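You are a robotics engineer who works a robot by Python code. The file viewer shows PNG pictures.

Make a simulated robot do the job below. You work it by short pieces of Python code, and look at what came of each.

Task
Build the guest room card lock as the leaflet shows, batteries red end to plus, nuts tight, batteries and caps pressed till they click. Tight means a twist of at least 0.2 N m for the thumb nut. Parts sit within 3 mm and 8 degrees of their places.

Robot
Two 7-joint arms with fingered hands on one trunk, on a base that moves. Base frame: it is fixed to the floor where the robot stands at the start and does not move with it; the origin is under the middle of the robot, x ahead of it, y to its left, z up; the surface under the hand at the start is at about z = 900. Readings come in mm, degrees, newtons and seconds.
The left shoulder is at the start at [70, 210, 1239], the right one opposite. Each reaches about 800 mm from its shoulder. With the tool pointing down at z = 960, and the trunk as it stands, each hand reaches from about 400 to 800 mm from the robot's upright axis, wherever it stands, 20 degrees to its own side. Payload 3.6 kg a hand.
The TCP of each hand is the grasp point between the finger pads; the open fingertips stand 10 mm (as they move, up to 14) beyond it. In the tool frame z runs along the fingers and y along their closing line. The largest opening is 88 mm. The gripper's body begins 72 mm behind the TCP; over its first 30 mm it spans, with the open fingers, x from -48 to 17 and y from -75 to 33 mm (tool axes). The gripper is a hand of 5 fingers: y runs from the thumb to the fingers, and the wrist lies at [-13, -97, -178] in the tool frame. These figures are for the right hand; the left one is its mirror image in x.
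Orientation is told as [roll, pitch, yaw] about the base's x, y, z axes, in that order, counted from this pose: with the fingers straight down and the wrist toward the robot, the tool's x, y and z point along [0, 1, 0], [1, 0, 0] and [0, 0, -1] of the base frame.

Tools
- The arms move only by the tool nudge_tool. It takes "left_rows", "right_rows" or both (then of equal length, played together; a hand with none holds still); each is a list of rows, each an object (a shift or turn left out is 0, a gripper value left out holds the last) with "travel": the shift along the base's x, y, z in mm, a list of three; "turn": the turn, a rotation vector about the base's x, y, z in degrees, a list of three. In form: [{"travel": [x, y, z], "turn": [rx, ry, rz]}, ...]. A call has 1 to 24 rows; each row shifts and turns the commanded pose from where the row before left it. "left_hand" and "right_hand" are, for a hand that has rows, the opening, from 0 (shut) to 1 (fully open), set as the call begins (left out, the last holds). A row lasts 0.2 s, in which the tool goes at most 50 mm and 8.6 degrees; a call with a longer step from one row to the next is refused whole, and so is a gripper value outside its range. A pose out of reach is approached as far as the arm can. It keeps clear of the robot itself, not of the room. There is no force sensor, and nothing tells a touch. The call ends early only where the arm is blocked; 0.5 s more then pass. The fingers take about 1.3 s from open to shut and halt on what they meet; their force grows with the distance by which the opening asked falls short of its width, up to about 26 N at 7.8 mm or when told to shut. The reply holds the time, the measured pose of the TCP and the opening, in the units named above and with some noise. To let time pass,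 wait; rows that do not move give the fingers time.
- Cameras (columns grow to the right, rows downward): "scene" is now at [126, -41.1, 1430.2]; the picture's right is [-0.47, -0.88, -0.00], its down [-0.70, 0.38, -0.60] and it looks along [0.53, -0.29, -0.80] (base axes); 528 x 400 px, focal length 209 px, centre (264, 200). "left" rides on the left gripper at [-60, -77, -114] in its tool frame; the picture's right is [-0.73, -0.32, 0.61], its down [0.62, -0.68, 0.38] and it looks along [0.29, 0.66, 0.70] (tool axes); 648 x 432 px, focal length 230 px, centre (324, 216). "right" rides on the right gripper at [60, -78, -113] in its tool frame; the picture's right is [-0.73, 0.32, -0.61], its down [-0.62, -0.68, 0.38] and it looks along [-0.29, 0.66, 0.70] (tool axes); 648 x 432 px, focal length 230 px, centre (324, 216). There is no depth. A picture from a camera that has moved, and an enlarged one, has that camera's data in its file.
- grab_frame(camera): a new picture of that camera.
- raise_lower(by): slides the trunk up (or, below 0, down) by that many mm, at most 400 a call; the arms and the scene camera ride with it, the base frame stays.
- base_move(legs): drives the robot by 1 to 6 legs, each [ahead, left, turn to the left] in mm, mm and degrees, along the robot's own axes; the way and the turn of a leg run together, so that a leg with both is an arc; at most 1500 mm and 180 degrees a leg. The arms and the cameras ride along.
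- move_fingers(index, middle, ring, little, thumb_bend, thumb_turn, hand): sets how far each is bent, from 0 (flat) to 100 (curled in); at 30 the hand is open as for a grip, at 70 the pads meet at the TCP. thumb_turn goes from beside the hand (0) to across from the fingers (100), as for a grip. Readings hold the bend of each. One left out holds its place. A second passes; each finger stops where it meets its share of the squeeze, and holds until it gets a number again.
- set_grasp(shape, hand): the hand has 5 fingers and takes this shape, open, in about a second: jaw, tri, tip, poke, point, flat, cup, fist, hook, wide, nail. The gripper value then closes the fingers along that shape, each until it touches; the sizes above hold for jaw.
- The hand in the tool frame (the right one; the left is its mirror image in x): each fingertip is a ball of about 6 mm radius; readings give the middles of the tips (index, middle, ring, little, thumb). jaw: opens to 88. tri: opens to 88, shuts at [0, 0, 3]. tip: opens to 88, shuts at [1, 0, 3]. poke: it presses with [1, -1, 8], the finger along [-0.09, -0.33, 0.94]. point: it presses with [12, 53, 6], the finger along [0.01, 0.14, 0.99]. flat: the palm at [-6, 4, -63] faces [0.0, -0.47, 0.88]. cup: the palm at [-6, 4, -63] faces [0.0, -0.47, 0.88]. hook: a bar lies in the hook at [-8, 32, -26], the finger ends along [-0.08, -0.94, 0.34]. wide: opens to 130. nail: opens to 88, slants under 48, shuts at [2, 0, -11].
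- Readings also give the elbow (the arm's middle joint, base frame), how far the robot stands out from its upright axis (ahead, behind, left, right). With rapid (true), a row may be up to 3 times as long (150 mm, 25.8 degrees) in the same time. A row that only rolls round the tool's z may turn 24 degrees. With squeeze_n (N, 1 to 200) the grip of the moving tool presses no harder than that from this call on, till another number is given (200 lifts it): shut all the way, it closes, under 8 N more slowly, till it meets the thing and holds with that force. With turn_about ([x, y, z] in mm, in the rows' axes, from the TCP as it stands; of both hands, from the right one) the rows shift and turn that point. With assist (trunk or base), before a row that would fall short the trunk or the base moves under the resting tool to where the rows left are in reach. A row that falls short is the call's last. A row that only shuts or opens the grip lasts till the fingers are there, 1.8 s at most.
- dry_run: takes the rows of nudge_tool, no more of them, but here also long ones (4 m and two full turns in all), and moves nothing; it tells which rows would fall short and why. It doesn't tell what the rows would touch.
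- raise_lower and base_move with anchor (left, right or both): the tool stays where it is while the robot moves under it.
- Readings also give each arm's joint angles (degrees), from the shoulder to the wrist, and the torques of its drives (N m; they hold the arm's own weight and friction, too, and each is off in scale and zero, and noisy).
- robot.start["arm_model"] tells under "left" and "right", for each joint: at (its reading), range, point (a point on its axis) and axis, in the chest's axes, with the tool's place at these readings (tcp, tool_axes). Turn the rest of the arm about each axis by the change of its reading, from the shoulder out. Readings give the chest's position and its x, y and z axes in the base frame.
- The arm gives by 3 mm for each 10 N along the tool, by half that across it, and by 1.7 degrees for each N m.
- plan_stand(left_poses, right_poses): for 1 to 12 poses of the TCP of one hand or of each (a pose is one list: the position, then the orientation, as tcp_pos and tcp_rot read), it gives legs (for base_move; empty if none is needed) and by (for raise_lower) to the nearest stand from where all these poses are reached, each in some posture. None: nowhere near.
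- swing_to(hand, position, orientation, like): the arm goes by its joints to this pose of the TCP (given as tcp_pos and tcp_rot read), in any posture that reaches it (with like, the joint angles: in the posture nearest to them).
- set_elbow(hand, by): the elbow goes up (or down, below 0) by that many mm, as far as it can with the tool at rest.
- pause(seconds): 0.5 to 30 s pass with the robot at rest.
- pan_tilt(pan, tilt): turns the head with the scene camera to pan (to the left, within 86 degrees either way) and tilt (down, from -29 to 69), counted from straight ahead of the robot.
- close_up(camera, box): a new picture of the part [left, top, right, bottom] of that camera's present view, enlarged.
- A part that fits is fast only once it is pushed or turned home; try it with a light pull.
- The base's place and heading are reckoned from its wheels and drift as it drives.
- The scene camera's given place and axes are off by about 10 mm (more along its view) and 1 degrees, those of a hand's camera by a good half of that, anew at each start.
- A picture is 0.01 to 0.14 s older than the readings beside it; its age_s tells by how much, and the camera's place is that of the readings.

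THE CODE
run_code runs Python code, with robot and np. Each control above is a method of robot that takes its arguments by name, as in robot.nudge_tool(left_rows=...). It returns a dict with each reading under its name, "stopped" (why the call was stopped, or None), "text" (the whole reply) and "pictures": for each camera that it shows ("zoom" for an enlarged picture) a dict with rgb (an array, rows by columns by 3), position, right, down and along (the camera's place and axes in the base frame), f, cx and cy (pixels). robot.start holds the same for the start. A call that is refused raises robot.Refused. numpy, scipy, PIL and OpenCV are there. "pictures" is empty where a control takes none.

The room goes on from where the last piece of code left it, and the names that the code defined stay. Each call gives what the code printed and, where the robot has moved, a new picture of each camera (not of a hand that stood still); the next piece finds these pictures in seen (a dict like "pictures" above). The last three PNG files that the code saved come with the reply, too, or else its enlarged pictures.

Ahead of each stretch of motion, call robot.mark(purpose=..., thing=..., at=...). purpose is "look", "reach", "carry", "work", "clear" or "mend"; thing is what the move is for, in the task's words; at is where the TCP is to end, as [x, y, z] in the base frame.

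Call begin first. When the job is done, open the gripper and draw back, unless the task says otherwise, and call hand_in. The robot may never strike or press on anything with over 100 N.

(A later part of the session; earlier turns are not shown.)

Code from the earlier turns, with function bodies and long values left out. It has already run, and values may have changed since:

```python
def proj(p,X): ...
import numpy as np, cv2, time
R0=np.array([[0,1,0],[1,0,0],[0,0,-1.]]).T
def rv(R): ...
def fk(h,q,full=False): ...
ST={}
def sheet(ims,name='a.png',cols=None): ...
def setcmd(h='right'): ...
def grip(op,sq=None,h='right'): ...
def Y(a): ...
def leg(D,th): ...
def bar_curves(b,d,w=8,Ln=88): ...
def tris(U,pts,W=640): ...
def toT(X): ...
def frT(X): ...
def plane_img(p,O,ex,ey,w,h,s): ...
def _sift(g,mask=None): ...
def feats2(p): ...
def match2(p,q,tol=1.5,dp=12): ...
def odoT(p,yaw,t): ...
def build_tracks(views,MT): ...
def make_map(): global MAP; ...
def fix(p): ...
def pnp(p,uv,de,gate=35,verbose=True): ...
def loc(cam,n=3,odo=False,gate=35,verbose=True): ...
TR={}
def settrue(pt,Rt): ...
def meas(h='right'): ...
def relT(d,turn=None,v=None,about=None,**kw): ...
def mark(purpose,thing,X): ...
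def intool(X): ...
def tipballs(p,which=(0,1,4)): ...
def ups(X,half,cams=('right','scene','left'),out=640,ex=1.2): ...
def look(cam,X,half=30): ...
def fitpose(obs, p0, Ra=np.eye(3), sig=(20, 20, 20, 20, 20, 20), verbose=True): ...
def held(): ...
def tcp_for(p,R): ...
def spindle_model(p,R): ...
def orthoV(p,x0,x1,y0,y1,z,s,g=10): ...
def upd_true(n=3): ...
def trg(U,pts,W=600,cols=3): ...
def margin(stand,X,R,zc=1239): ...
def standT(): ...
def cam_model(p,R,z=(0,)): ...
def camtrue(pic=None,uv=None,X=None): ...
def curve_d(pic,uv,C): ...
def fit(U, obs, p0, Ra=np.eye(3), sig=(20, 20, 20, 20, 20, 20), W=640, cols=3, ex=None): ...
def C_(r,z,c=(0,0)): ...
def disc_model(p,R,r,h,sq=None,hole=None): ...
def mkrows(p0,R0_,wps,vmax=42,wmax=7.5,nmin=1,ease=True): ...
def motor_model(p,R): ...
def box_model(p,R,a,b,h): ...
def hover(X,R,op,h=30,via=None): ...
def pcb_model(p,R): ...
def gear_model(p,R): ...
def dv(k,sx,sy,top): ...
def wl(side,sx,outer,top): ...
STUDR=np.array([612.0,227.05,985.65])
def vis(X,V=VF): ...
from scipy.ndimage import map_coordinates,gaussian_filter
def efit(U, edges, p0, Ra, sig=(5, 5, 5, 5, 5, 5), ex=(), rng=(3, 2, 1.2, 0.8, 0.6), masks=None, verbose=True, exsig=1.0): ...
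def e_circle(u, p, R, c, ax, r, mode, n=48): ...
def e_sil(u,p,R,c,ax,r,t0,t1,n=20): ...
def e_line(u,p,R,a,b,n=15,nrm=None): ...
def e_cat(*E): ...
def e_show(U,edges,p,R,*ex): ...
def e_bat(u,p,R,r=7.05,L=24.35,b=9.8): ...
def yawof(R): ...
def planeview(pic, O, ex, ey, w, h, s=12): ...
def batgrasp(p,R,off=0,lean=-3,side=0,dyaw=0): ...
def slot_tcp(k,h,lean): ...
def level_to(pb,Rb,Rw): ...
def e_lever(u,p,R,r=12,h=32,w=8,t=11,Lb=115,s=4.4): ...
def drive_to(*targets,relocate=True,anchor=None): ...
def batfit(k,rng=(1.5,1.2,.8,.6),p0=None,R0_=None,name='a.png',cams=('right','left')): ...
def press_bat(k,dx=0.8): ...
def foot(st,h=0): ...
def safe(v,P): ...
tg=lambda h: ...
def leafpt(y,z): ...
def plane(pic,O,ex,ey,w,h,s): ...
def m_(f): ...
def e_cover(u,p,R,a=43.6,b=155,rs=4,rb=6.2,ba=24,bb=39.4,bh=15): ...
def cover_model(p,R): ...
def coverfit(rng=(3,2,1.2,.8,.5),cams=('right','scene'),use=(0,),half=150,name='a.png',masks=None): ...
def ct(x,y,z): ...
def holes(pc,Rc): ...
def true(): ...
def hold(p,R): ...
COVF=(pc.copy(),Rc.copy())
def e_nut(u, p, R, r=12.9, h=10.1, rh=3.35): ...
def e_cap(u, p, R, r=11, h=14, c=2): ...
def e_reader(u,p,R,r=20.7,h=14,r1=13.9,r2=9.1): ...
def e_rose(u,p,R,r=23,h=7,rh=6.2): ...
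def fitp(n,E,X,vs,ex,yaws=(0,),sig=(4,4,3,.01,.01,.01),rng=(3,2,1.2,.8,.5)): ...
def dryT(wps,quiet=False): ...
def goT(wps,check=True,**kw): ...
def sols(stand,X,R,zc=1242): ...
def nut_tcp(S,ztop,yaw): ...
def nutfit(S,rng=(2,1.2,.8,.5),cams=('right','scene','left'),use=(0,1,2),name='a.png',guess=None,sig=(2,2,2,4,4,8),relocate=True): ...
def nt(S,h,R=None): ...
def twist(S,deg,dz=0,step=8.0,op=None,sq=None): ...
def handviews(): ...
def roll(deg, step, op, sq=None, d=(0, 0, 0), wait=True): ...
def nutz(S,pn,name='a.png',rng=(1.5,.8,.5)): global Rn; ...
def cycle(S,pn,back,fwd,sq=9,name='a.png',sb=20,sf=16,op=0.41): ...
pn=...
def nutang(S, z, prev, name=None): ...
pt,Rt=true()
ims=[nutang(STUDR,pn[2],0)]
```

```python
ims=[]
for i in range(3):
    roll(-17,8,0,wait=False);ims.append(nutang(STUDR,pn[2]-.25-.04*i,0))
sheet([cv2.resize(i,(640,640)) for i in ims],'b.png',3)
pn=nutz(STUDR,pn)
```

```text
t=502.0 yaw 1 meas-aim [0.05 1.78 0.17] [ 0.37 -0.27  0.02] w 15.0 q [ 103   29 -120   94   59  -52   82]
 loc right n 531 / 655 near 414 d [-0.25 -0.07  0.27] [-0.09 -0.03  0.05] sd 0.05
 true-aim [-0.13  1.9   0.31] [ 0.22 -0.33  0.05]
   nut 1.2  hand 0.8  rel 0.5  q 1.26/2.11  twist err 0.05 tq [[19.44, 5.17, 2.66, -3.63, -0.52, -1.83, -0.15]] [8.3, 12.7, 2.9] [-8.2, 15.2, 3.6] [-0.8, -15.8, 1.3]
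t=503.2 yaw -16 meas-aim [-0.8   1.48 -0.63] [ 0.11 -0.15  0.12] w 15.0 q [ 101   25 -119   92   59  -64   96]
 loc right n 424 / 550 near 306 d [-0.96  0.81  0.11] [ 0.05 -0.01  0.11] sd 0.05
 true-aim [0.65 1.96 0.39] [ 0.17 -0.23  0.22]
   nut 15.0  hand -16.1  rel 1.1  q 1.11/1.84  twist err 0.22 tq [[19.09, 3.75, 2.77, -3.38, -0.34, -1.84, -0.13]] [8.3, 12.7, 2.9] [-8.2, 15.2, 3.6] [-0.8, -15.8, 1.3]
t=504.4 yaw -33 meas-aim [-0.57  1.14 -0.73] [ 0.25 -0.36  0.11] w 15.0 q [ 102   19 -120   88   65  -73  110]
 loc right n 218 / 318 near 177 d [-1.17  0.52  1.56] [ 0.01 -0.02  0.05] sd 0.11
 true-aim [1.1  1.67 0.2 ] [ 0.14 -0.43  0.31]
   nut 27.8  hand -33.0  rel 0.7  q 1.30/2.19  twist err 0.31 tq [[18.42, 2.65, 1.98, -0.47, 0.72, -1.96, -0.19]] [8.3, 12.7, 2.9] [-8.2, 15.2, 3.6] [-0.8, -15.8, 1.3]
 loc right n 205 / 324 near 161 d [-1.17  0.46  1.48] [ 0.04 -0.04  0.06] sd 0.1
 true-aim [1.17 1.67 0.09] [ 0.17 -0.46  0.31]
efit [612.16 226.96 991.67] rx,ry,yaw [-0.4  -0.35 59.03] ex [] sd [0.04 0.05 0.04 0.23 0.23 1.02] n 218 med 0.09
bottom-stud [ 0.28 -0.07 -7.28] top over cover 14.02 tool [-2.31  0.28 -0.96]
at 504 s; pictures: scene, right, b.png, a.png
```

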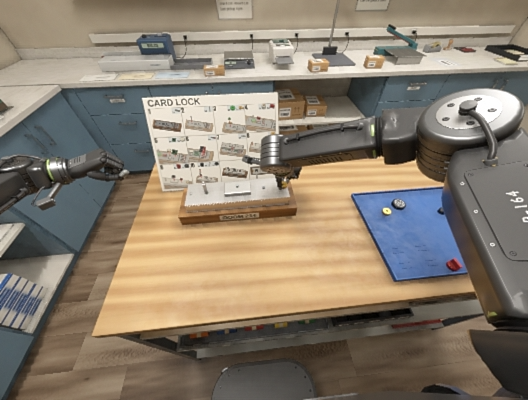

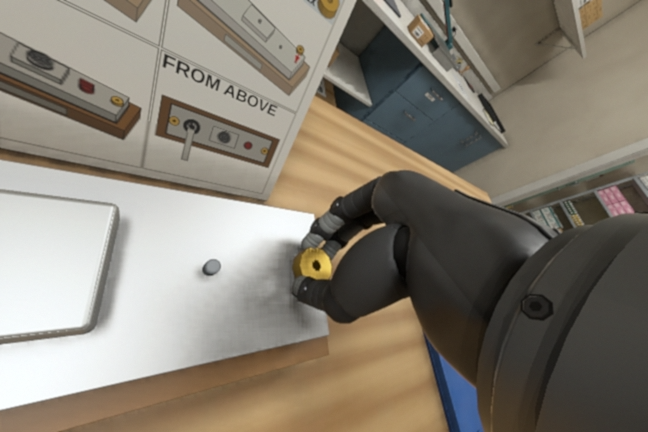

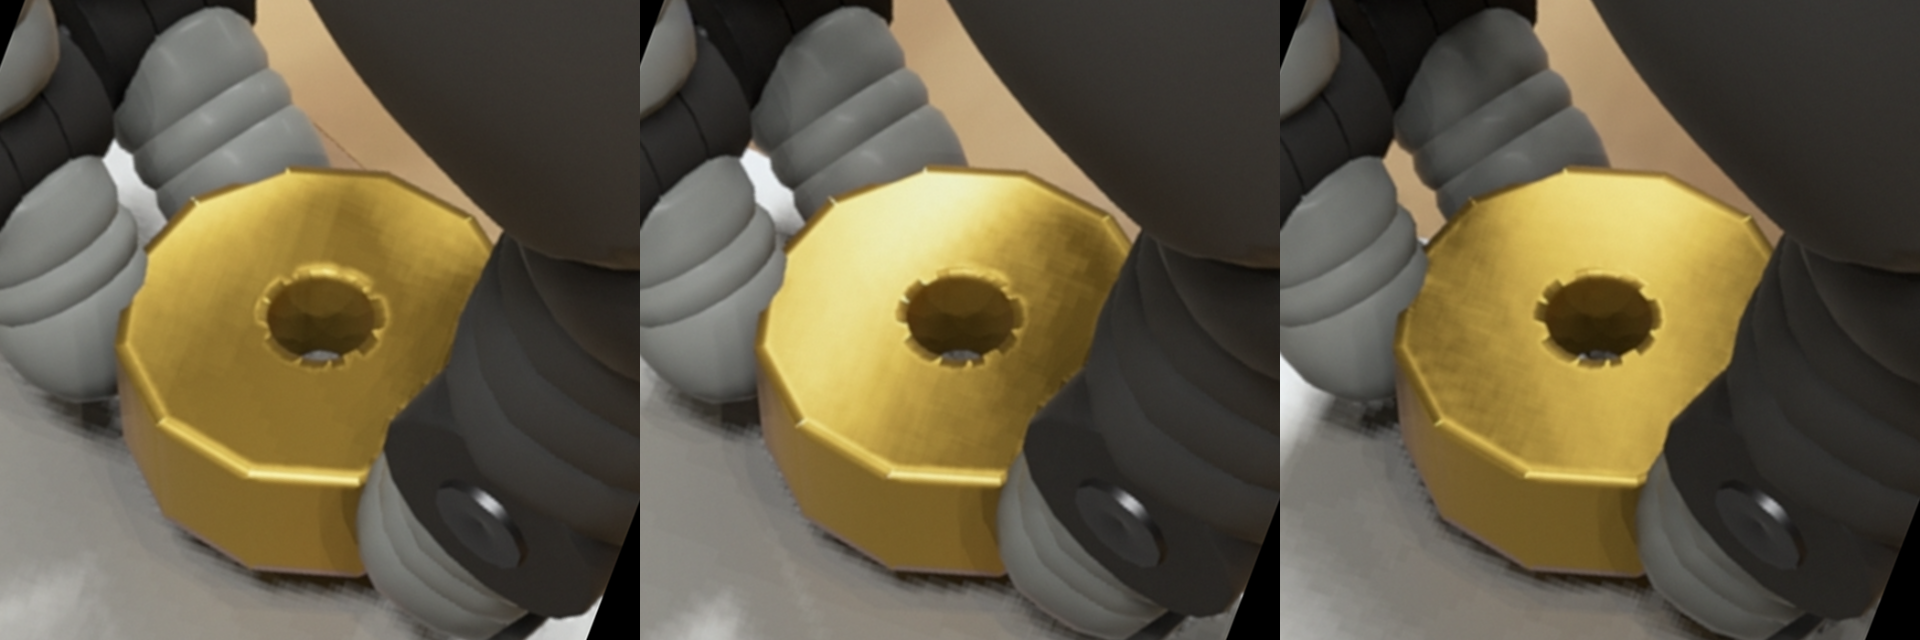

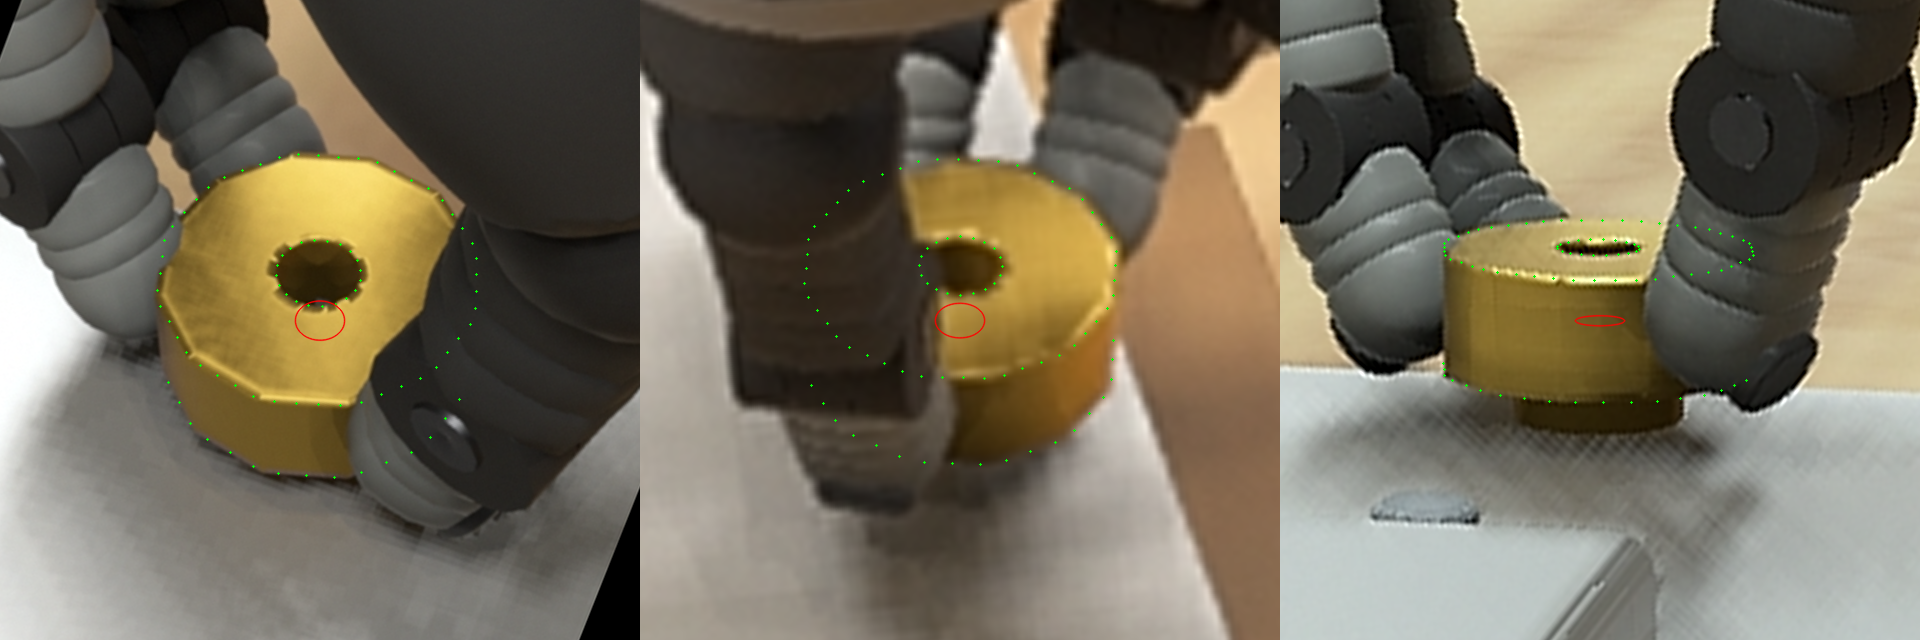

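```python
pt,Rt=true();roll(106,20,0.41,d=np.r_[(STUDR-pt)[:2]*0.5,-0.4])
ims=[nutang(STUDR,pn[2],0)]
roll(-20,8,0,20);ims.append(nutang(STUDR,pn[2]-.05,0))
roll(-20,8,0,wait=False);ims.append(nutang(STUDR,pn[2]-.08,0))
sheet([cv2.resize(i,(640,640)) for i in ims],'a.png',3)
```

```text
t=507.6 yaw 73 meas-aim [-3.35 -3.8  -0.92] [-0.17 -0.31 -0.49] w 37.3 q [  88   33 -101   72  119  -50  -46]
 loc right n 637 / 820 near 628 d [0.74 0.92 0.17] [-0.05 -0.02 -0.05] sd 0.11
 true-aim [-2.62 -3.24 -0.09] [-0.02 -0.28 -0.56]
   nut 26.0  hand 72.4  rel 13.6  q 0.98/1.85  twist err -0.56 tq [[20.46, -0.35, 4.27, -0.82, 0.34, 0.25, -0.04]] [6.0, 23.7, 2.9] [-6.7, 23.7, 2.8] [0.3, -25.2, 2.0]
t=510.1 yaw 53 meas-aim [-2.58 -3.    0.18] [-0.43 -0.03 -0.39] w 18.5 q [  97   35 -114   83  106  -35  -13]
 loc right n 823 / 1024 near 822 d [-0.5   0.6   1.28] [-0.03 -0.04  0.09] sd 0.11
 true-aim [-3.   -2.25 -0.03] [-0.42 -0.04 -0.47]
   nut 9.8  hand 52.5  rel 17.2  q 1.50/2.15  twist err -0.47 tq [[21.35, 1.38, 4.25, -3.52, -0.52, 0.78, -0.05]] [7.5, 14.6, 2.6] [-7.7, 17.4, 2.0] [-0.1, -13.8, 2.0]
t=511.4 yaw 33 meas-aim [-2.52 -2.56  0.28] [-0.22  0.08 -0.4 ] w 18.4 q [ 104   33 -124   90   82  -31   32]
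 loc right n 753 / 905 near 744 d [-0.14 -0.61  0.55] [ 0.03 -0.    0.08] sd 0.1
 true-aim [-3.08 -1.55  0.07] [-0.22  0.09 -0.21]
   nut 18.5  hand 32.8  rel 15.7  q 1.45/2.08  twist err -0.21 tq [[21.17, 3.62, 3.58, -5.22, -0.91, -0.41, -0.1]] [7.3, 15.0, 3.6] [-7.5, 16.7, 2.4] [1.5, -14.6, 1.6]
at 511 s; pictures: scene, right, a.png
```

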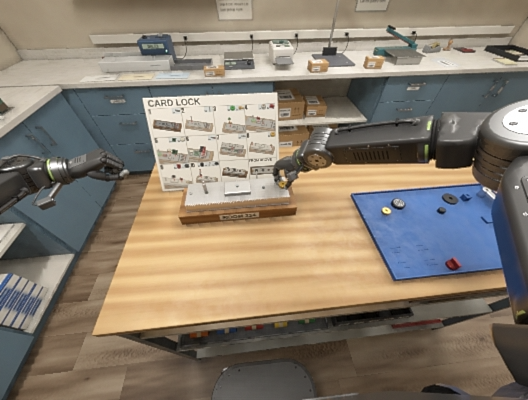

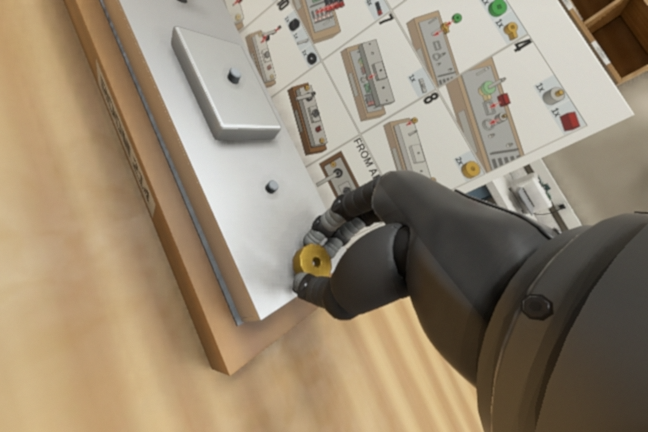

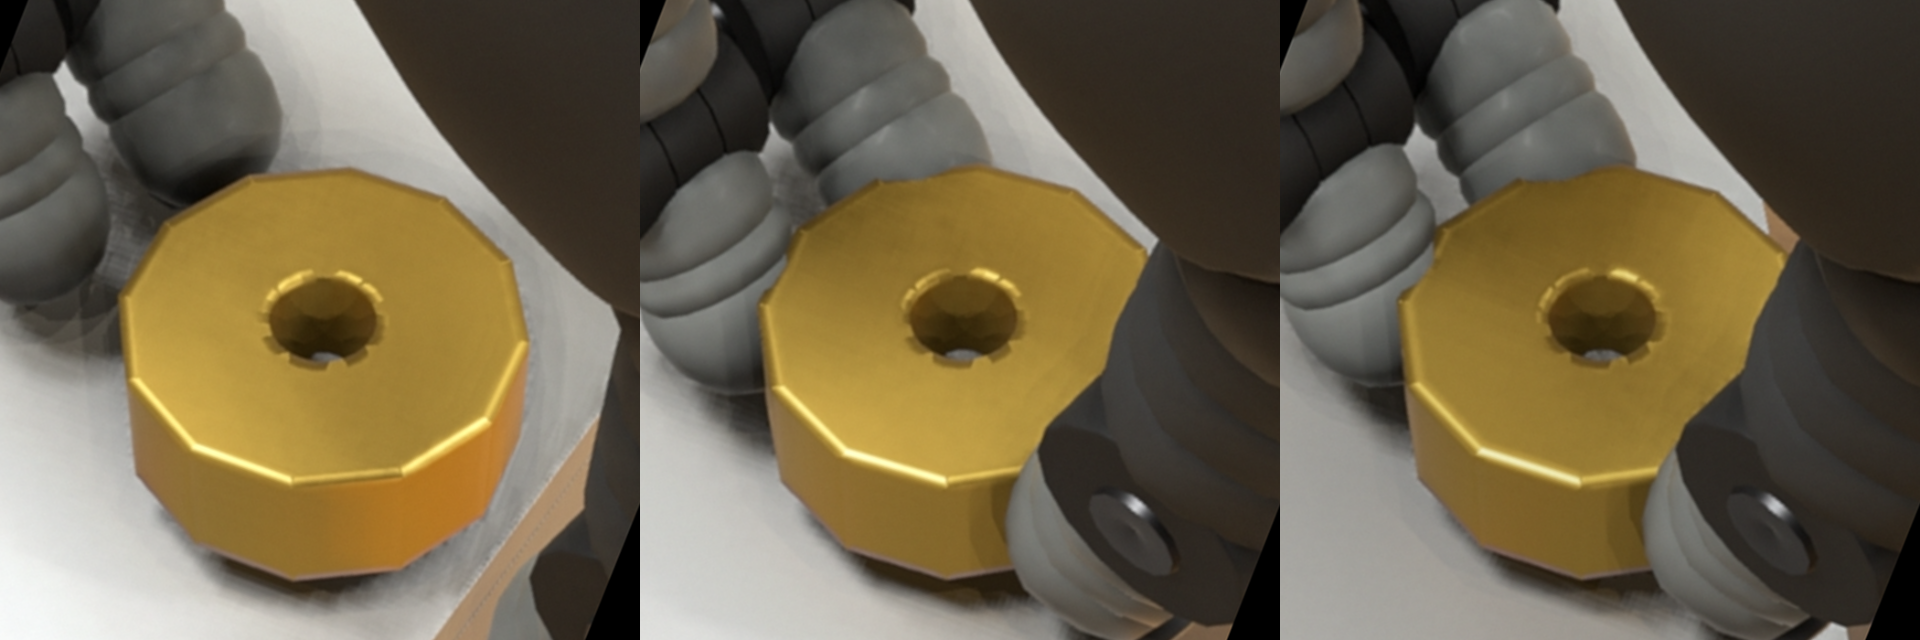

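```python
print(true()[0]-STUDR)
ims=[]
roll(-20,8,0,wait=False,d=(1.6,0.6,0));ims.append(nutang(STUDR,pn[2]-.12,0))
for i in range(2):
    roll(-20,8,0,wait=False);ims.append(nutang(STUDR,pn[2]-.17-.04*i,0))
sheet([cv2.resize(i,(640,640)) for i in ims],'b.png',3)
pn=nutz(STUDR,pn)
```

```text
[0.59 1.   4.67]
t=513.0 yaw 13 meas-aim [-3.44 -0.58 -1.02] [-0.28  0.21 -0.4 ] w 17.5 q [ 105   30 -124   94   64  -42   68]
 loc right n 634 / 776 near 540 d [-1.42 -0.11  0.46] [ 0.11 -0.09  0.  ] sd 0.06
 true-aim [-3.92 -0.79 -0.26] [-0.15  0.19 -0.15]
   nut 1.0  hand 12.9  rel 18.1  q 1.87/2.41  twist err -0.15 tq [[20.71, 1.96, 3.24, -6.18, -1.04, -0.48, -0.03]] [7.5, 13.6, 3.5] [-8.3, 16.0, 2.2] [-0.2, -15.0, 2.2]
t=514.4 yaw -7 meas-aim [-2.72 -0.22 -1.22] [-0.24 -0.03 -0.1 ] w 17.1 q [ 103   26 -122   94   59  -56   90]
 loc right n 512 / 651 near 383 d [-0.13  0.27  0.46] [ 0.05 -0.08  0.14] sd 0.05
 true-aim [-3.07  0.35 -0.17] [-0.19 -0.07 -0.01]
   nut 17.0  hand -7.0  rel 24.0  q 1.42/2.24  twist err -0.01 tq [[19.81, 5.22, 2.79, -6.25, -1.11, -1.38, -0.05]] [8.3, 14.0, 3.7] [-7.4, 15.8, 1.1] [-2.4, -15.4, 1.6]
t=515.7 yaw -27 meas-aim [-2.56 -0.06 -1.12] [0.17 0.27 0.1 ] w 17.5 q [ 102   21 -120   90   62  -69  106]
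 loc right n 301 / 408 near 239 d [0.37 0.73 0.24] [-0.   -0.03  0.4 ] sd 0.07
 true-aim [-2.13  0.63 -0.23] [0.16 0.19 0.27]
   nut 1.5  hand -26.7  rel 28.2  q 0.96/2.00  twist err 0.27 tq [[20.19, 5.06, 2.48, -5.71, -0.93, -1.97, -0.01]] [6.5, 13.0, 3.0] [-7.4, 15.8, 1.1] [-3.1, -15.2, 2.2]
 loc right n 283 / 439 near 193 d [0.31 0.73 0.29] [ 0.   -0.03  0.4 ] sd 0.06
 true-aim [-2.19  0.65 -0.2 ] [0.17 0.19 0.27]
efit [612.08 226.91 991.48] rx,ry,yaw [-0.11 -0.07 62.41] ex [] sd [0.05 0.05 0.04 0.23 0.23 1.05] n 212 med 0.11
bottom-stud [ 0.11 -0.14 -7.47] top over cover 13.83 tool [-2.1   1.14 -1.38]
at 516 s; pictures: scene, right, b.png, a.png
```

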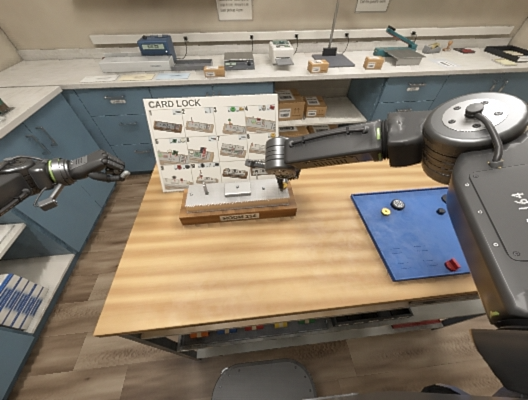

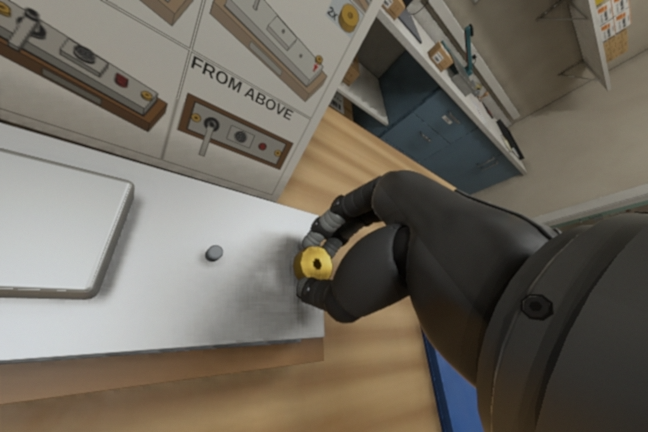

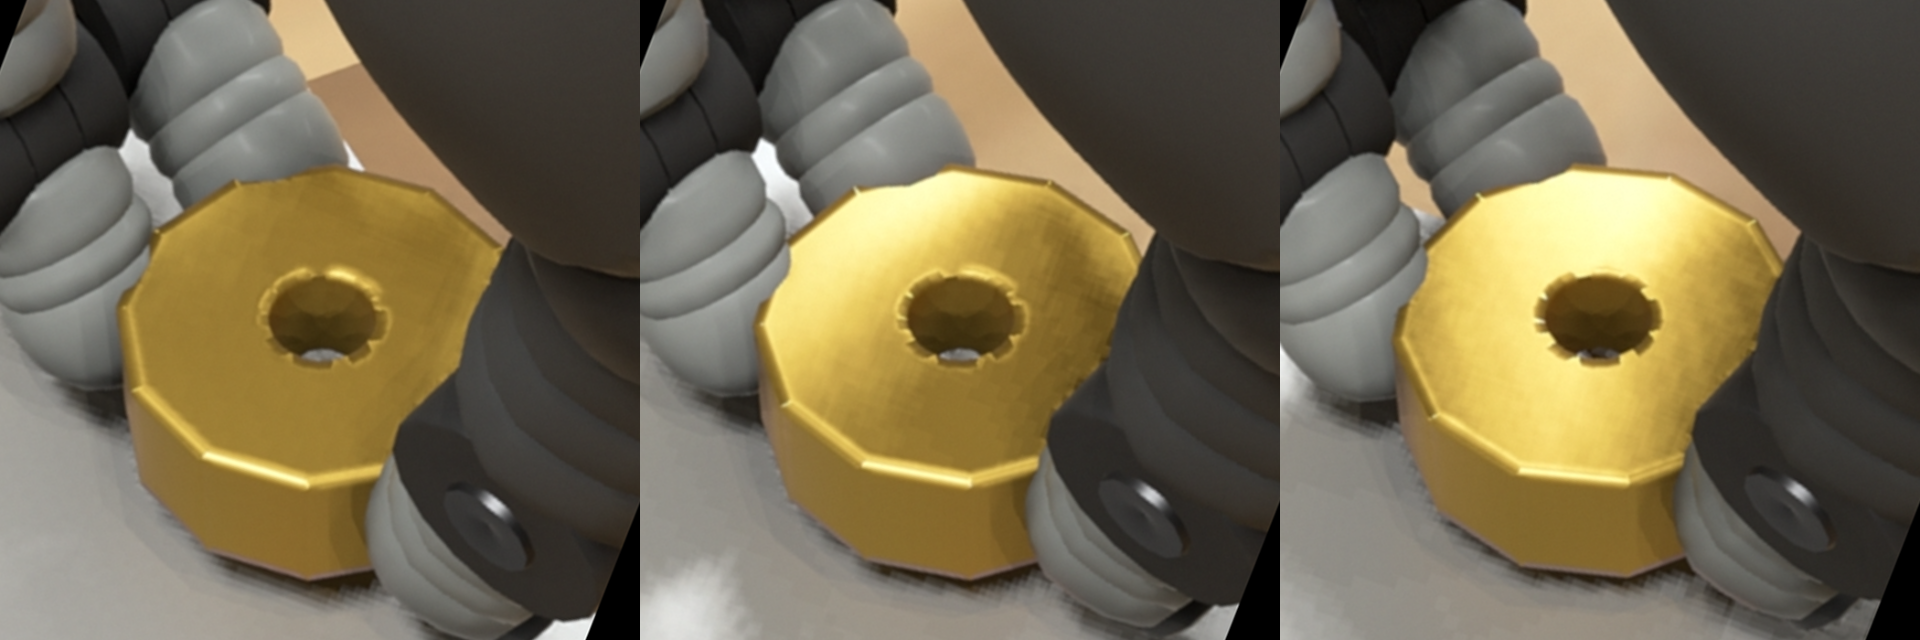

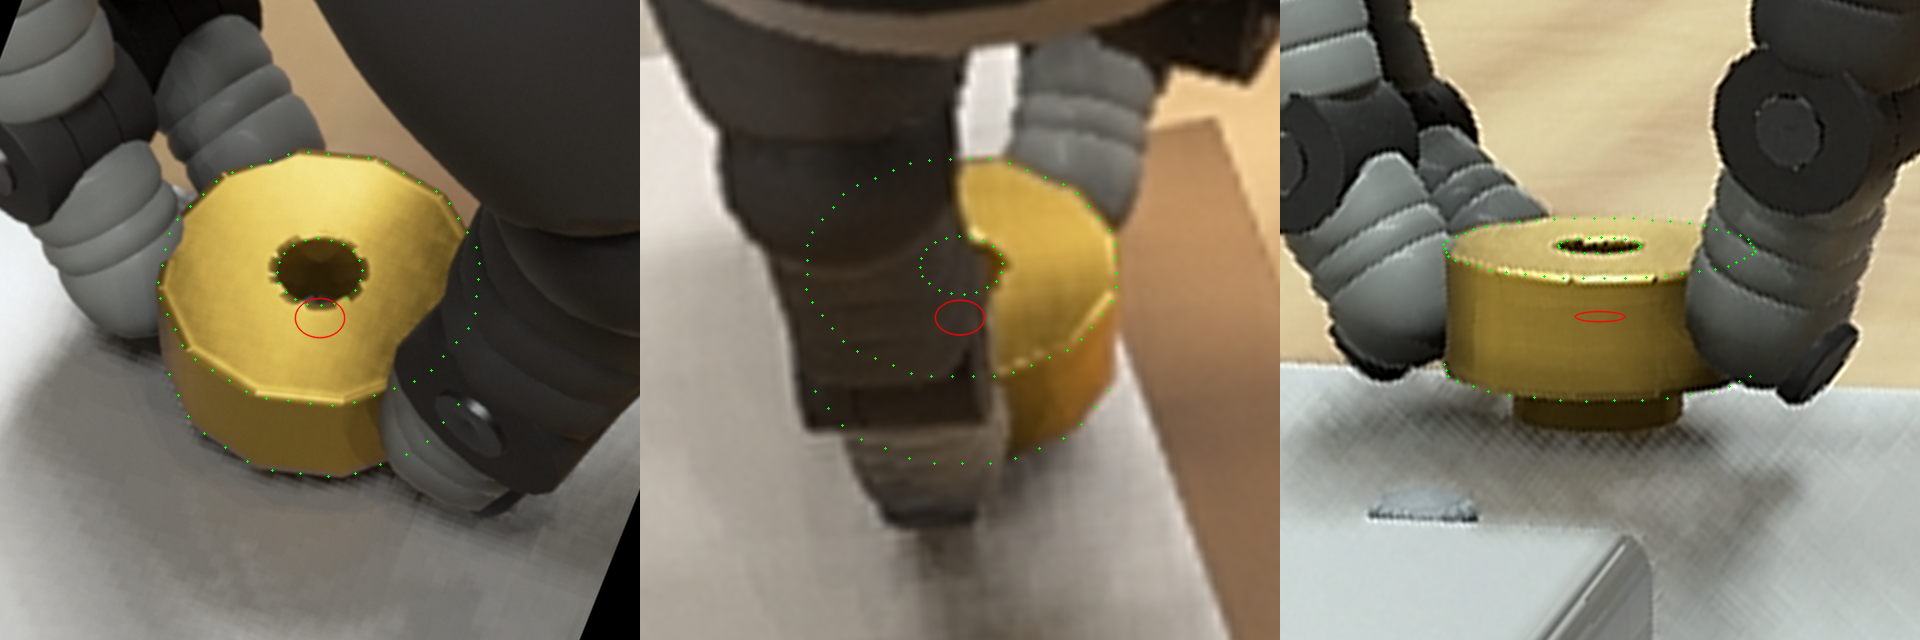

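```python
pt,Rt=true();roll(73,18,0.41,d=np.r_[(STUDR-pt)[:2]*0.3,0])
upd_true(2);pt,Rt=true();print(pt-STUDR)
ims=[nutang(STUDR,pn[2],0)]
d=np.r_[(STUDR-pt)[:2]*0.8,0]
if np.linalg.norm(d)>0.9: relT(d,v=1.5)
roll(-20,7,0,20);ims.append(nutang(STUDR,pn[2]-.03,0))
roll(-15,6,0,wait=False);ims.append(nutang(STUDR,pn[2]-.05,0))
sheet([cv2.resize(i,(640,640)) for i in ims],'a.png',3)
```

```text
t=518.7 yaw 46 meas-aim [-1.02 -2.7   1.98] [-0.09 -0.38 -0.66] w 36.5 q [  99   34 -118   85   99  -32    2]
 loc right n 854 / 1011 near 852 d [-0.35  0.87  0.03] [ 0.05 -0.05 -0.11] sd 0.11
 true-aim [-0.05 -3.37  1.41] [-0.06 -0.39 -0.73]
[-0.06 -1.8   5.88]
 loc right n 856 / 1024 near 854 d [-0.36  0.88  0.01] [ 0.05 -0.06 -0.11] sd 0.11
 true-aim [-0.    0.01 -0.02] [ 0. -0. -0.]
   nut 1.8  hand 45.5  rel 16.2  q 0.99/1.84  twist err -0.00 tq [[18.7, 0.14, 4.32, -1.99, 0.09, 0.39, -0.03]] [8.2, 23.9, 3.0] [-7.1, 24.1, 3.2] [0.0, -24.8, 1.9]
t=519.5 aim [611.99 226.69 991.53] meas-aim [ 1.55  0.98 -0.83] [-0.03  0.15  0.07] w 36.5 q [  99   34 -118   85   99  -32    2]
t=521.9 yaw 26 meas-aim [ 0.13 -1.   -0.93] [ 0.11  0.05 -0.13] w 15.0 q [ 104   32 -123   92   73  -34   47]
 loc right n 660 / 801 near 648 d [-0.14  0.43  1.21] [ 0.01 -0.   -0.02] sd 0.1
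 true-aim [ 0.54 -0.15 -0.47] [ 0.01  0.05 -0.07]
   nut 1.0  hand 25.5  rel 5.5  q 1.70/2.45  twist err -0.07 tq [[18.97, -0.88, 3.77, -1.46, 0.03, 0.0, 0.01]] [9.2, 12.7, 3.2] [-7.7, 13.4, 2.7] [-4.1, -16.0, 2.3]
t=523.3 yaw 11 meas-aim [ 1.22 -1.36 -2.03] [-0.04 -0.15  0.27] w 15.1 q [ 103   30 -122   94   62  -45   70]
 loc right n 618 / 763 near 524 d [0.97 0.47 0.94] [-0.01  0.03  0.15] sd 0.06
 true-aim [ 0.88 -0.77 -0.9 ] [-0.04 -0.16  0.28]
   nut 26.0  hand 10.8  rel 15.2  q 1.61/2.35  twist err 0.28 tq [[17.04, -2.36, 4.2, -0.43, 0.17, 0.34, 0.19]] [7.7, 12.9, 3.1] [-7.7, 13.4, 2.7] [-4.1, -16.0, 2.3]
at 523 s; pictures: scene, right, a.png
```

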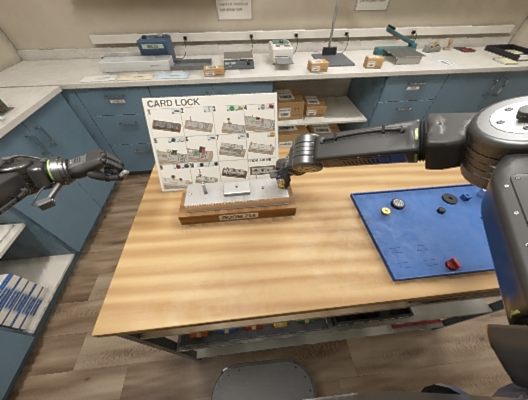

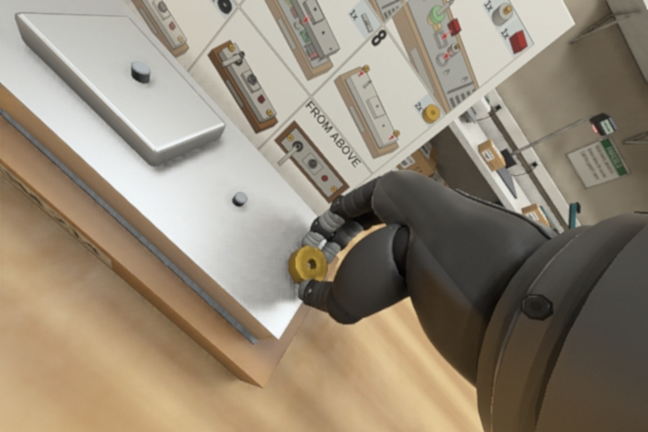

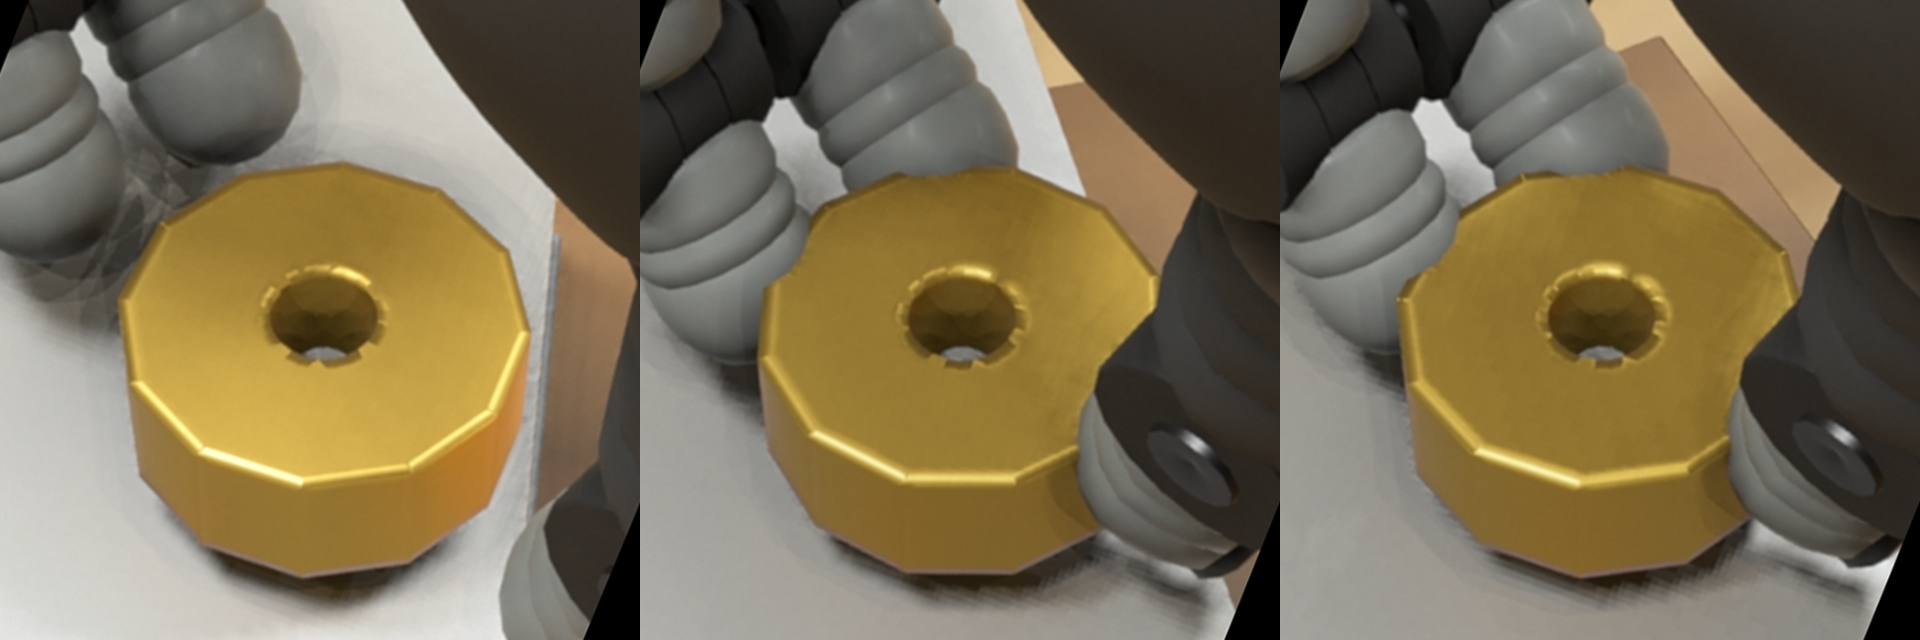

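```python
TQ=lambda:np.array([ST[k] for k in ST if 'right' in k and 'torq' in k][0])
ims=[]
roll(-14,5,0,30);ims.append(nutang(STUDR,pn[2]-.05,0));t1=TQ()
roll(-14,5,0,wait=False);ims.append(nutang(STUDR,pn[2]-.05,0));t2=TQ()
sheet([cv2.resize(i,(640,640)) for i in ims],'a.png',3)
def wrench_map():
    q=np.array(ST['right_joint angles']);T,Rt,P,A=fk('right',q,True);return np.r_[np.cross(A,(T-P)/1000).T,A.T].T
print(wrench_map().round(3))
```

```text
t=524.9 yaw -3 meas-aim [ 2.98 -9.97 -2.23] [ 0.02 -0.09 -0.43] w 5.3 q [ 103   28 -122   94   59  -54   86]
clock: 524.9
left_tcp_pos: [846.4, 448.0, 1070.7]
left_tcp_rot: [4.1, -42.8, -90.6]
left_gripper_width: 0.1
left_shape: fist
left_bend: [100.0, 100.0, 100.0, 100.0, 86.0, 84.0]
left_fingertips: [[-4.9, -5.3, -47.4], [8.3, -6.3, -47.7], [21.4, -8.1, -53.0], [30.6, -8.2, -56.5], [-17.6, 15.1, -16.3]]
left_joint angles: [78.4, 59.0, -92.3, 56.6, -3.6, 68.3, 76.0]
left_joint torques: [13.31, 2.05, 4.7
Traceback (most recent call last):
  File "code203", line 3, in <module>
    roll(-14,5,0,30);ims.append(nutang(STUDR,pn[2]-.05,0));t1=TQ()
    ~~~~^^^^^^^^^^^^
  File "code194", line 21, in roll
    print(r['text'][:400]);setcmd('right');settrue(*meas());raise RuntimeError('short')
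                                                            ^^^^^^^^^^^^^^^^^^^^^^^^^^^
RuntimeError: short
at 525 s; pictures: scene, right, left
```

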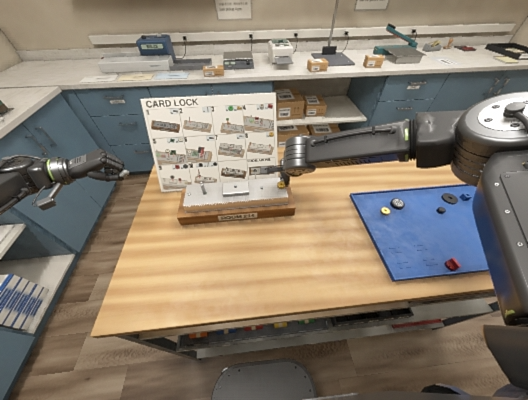

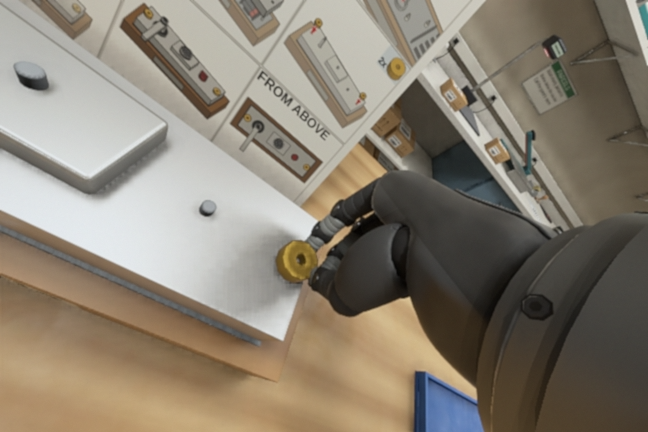

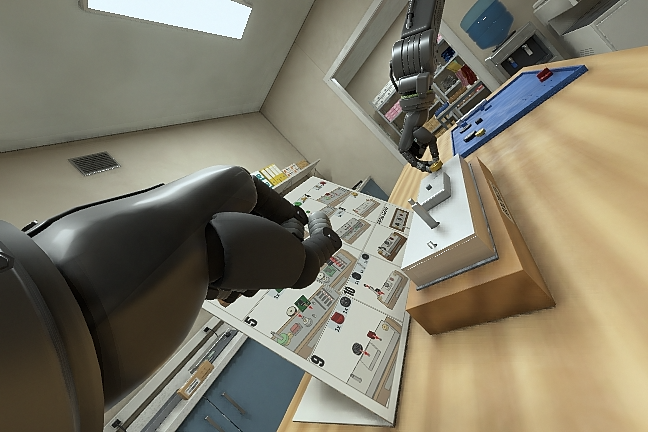

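```python
print(ST['right_fingertips'],TQ())
mark('mend','thumb nut',STUDR+[0,0,5])
grip(0.43,20)
setcmd('right');settrue(*meas());upd_true(3);print(true()[0]-STUDR,ST['right_fingertips'],TQ())
im=nutang(STUDR,991.45,0)
loc('left',3);loc('scene',3)
pn=nutz(STUDR,np.array([0,0,991.7]))
hold(*COVF);pc,Rc=coverfit(cams=('right','scene','left'),use=(1,2),rng=(2,1.2,.8,.5),name='b.png')
```

```text
[[6.8, 11.2, 5.3], [-8.4, -0.1, -0.1], [-20.9, -3.5, -55.7], [-32.3, -5.1, -58.7], [-5.9, -6.0, 0.0]] [ 16.49 -12.     7.3    6.18   1.21   3.73   0.27]
grip w 39.7 tips [[7.7, 24.3, 2.9], [-6.9, 25.0, 2.6], [-21.3, -5.7, -45.8], [-29.2, -6.8, -52.1], [0.2, -25.6, 3.0]] err [1.5 9.2 0.9]
 loc right n 528 / 733 near 314 d [ 0.42 -0.03 -0.05] [ 0.02  0.03 -0.01] sd 0.05
 true-aim [-0.79  0.65  0.05] [ 0.01  0.06 -0.06]
[ 0.53 -0.5   4.6 ] [[7.7, 24.3, 2.9], [-6.9, 25.0, 2.6], [-21.3, -5.7, -45.8], [-29.2, -6.8, -52.1], [0.2, -25.6, 3.0]] [19.48 -0.97  4.03 -1.92 -0.42 -0.03  0.02]
 loc right n 482 / 617 near 371 d [ 0.44 -0.05 -0.12] [0.03 0.02 0.  ] sd 0.05
 true-aim [ 0.04  0.01 -0.07] [ 0.01 -0.01  0.01]
   nut 22.5  hand -3.4  rel 25.9  q 1.69/2.01  twist err 0.01 tq [[19.48, -0.97, 4.03, -1.92, -0.42, -0.03, 0.02]] [7.7, 24.3, 2.9] [-6.9, 25.0, 2.6] [0.2, -25.6, 3.0]
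 loc left n 727 / 1008 near 689 d [-0.07 -0.23  0.31] [0.03 0.02 0.06] sd 0.07
 loc scene n 1497 / 1815 near 0 d [0.18 0.45 0.02] [0.01 0.01 0.03] sd 0.06
 loc right n 539 / 726 near 315 d [ 0.44 -0.03 -0.07] [ 0.02  0.02 -0.  ] sd 0.04
 true-aim [ 0.03  0.01 -0.02] [ 0. -0.  0.]
efit [611.39 227.82 991.56] rx,ry,yaw [-0.11  0.52 56.16] ex [] sd [0.05 0.05 0.04 0.22 0.24 0.97] n 213 med 0.11
bottom-stud [-0.65  0.66 -7.39] top over cover 13.91 tool [ 1.19 -1.24 -1.33]
efit [611.06 369.05 977.48] rx,ry,yaw [ 0.03 -0.44  0.5 ] ex [] sd [0.03 0.03 0.03 0.01 0.03 0.02] n 432 med 0.05
in tool [142.14 -10.01  12.8 ] [-0.6   0.03 -3.94]
at 526 s; pictures: scene, right, left, a.png, b.png
```

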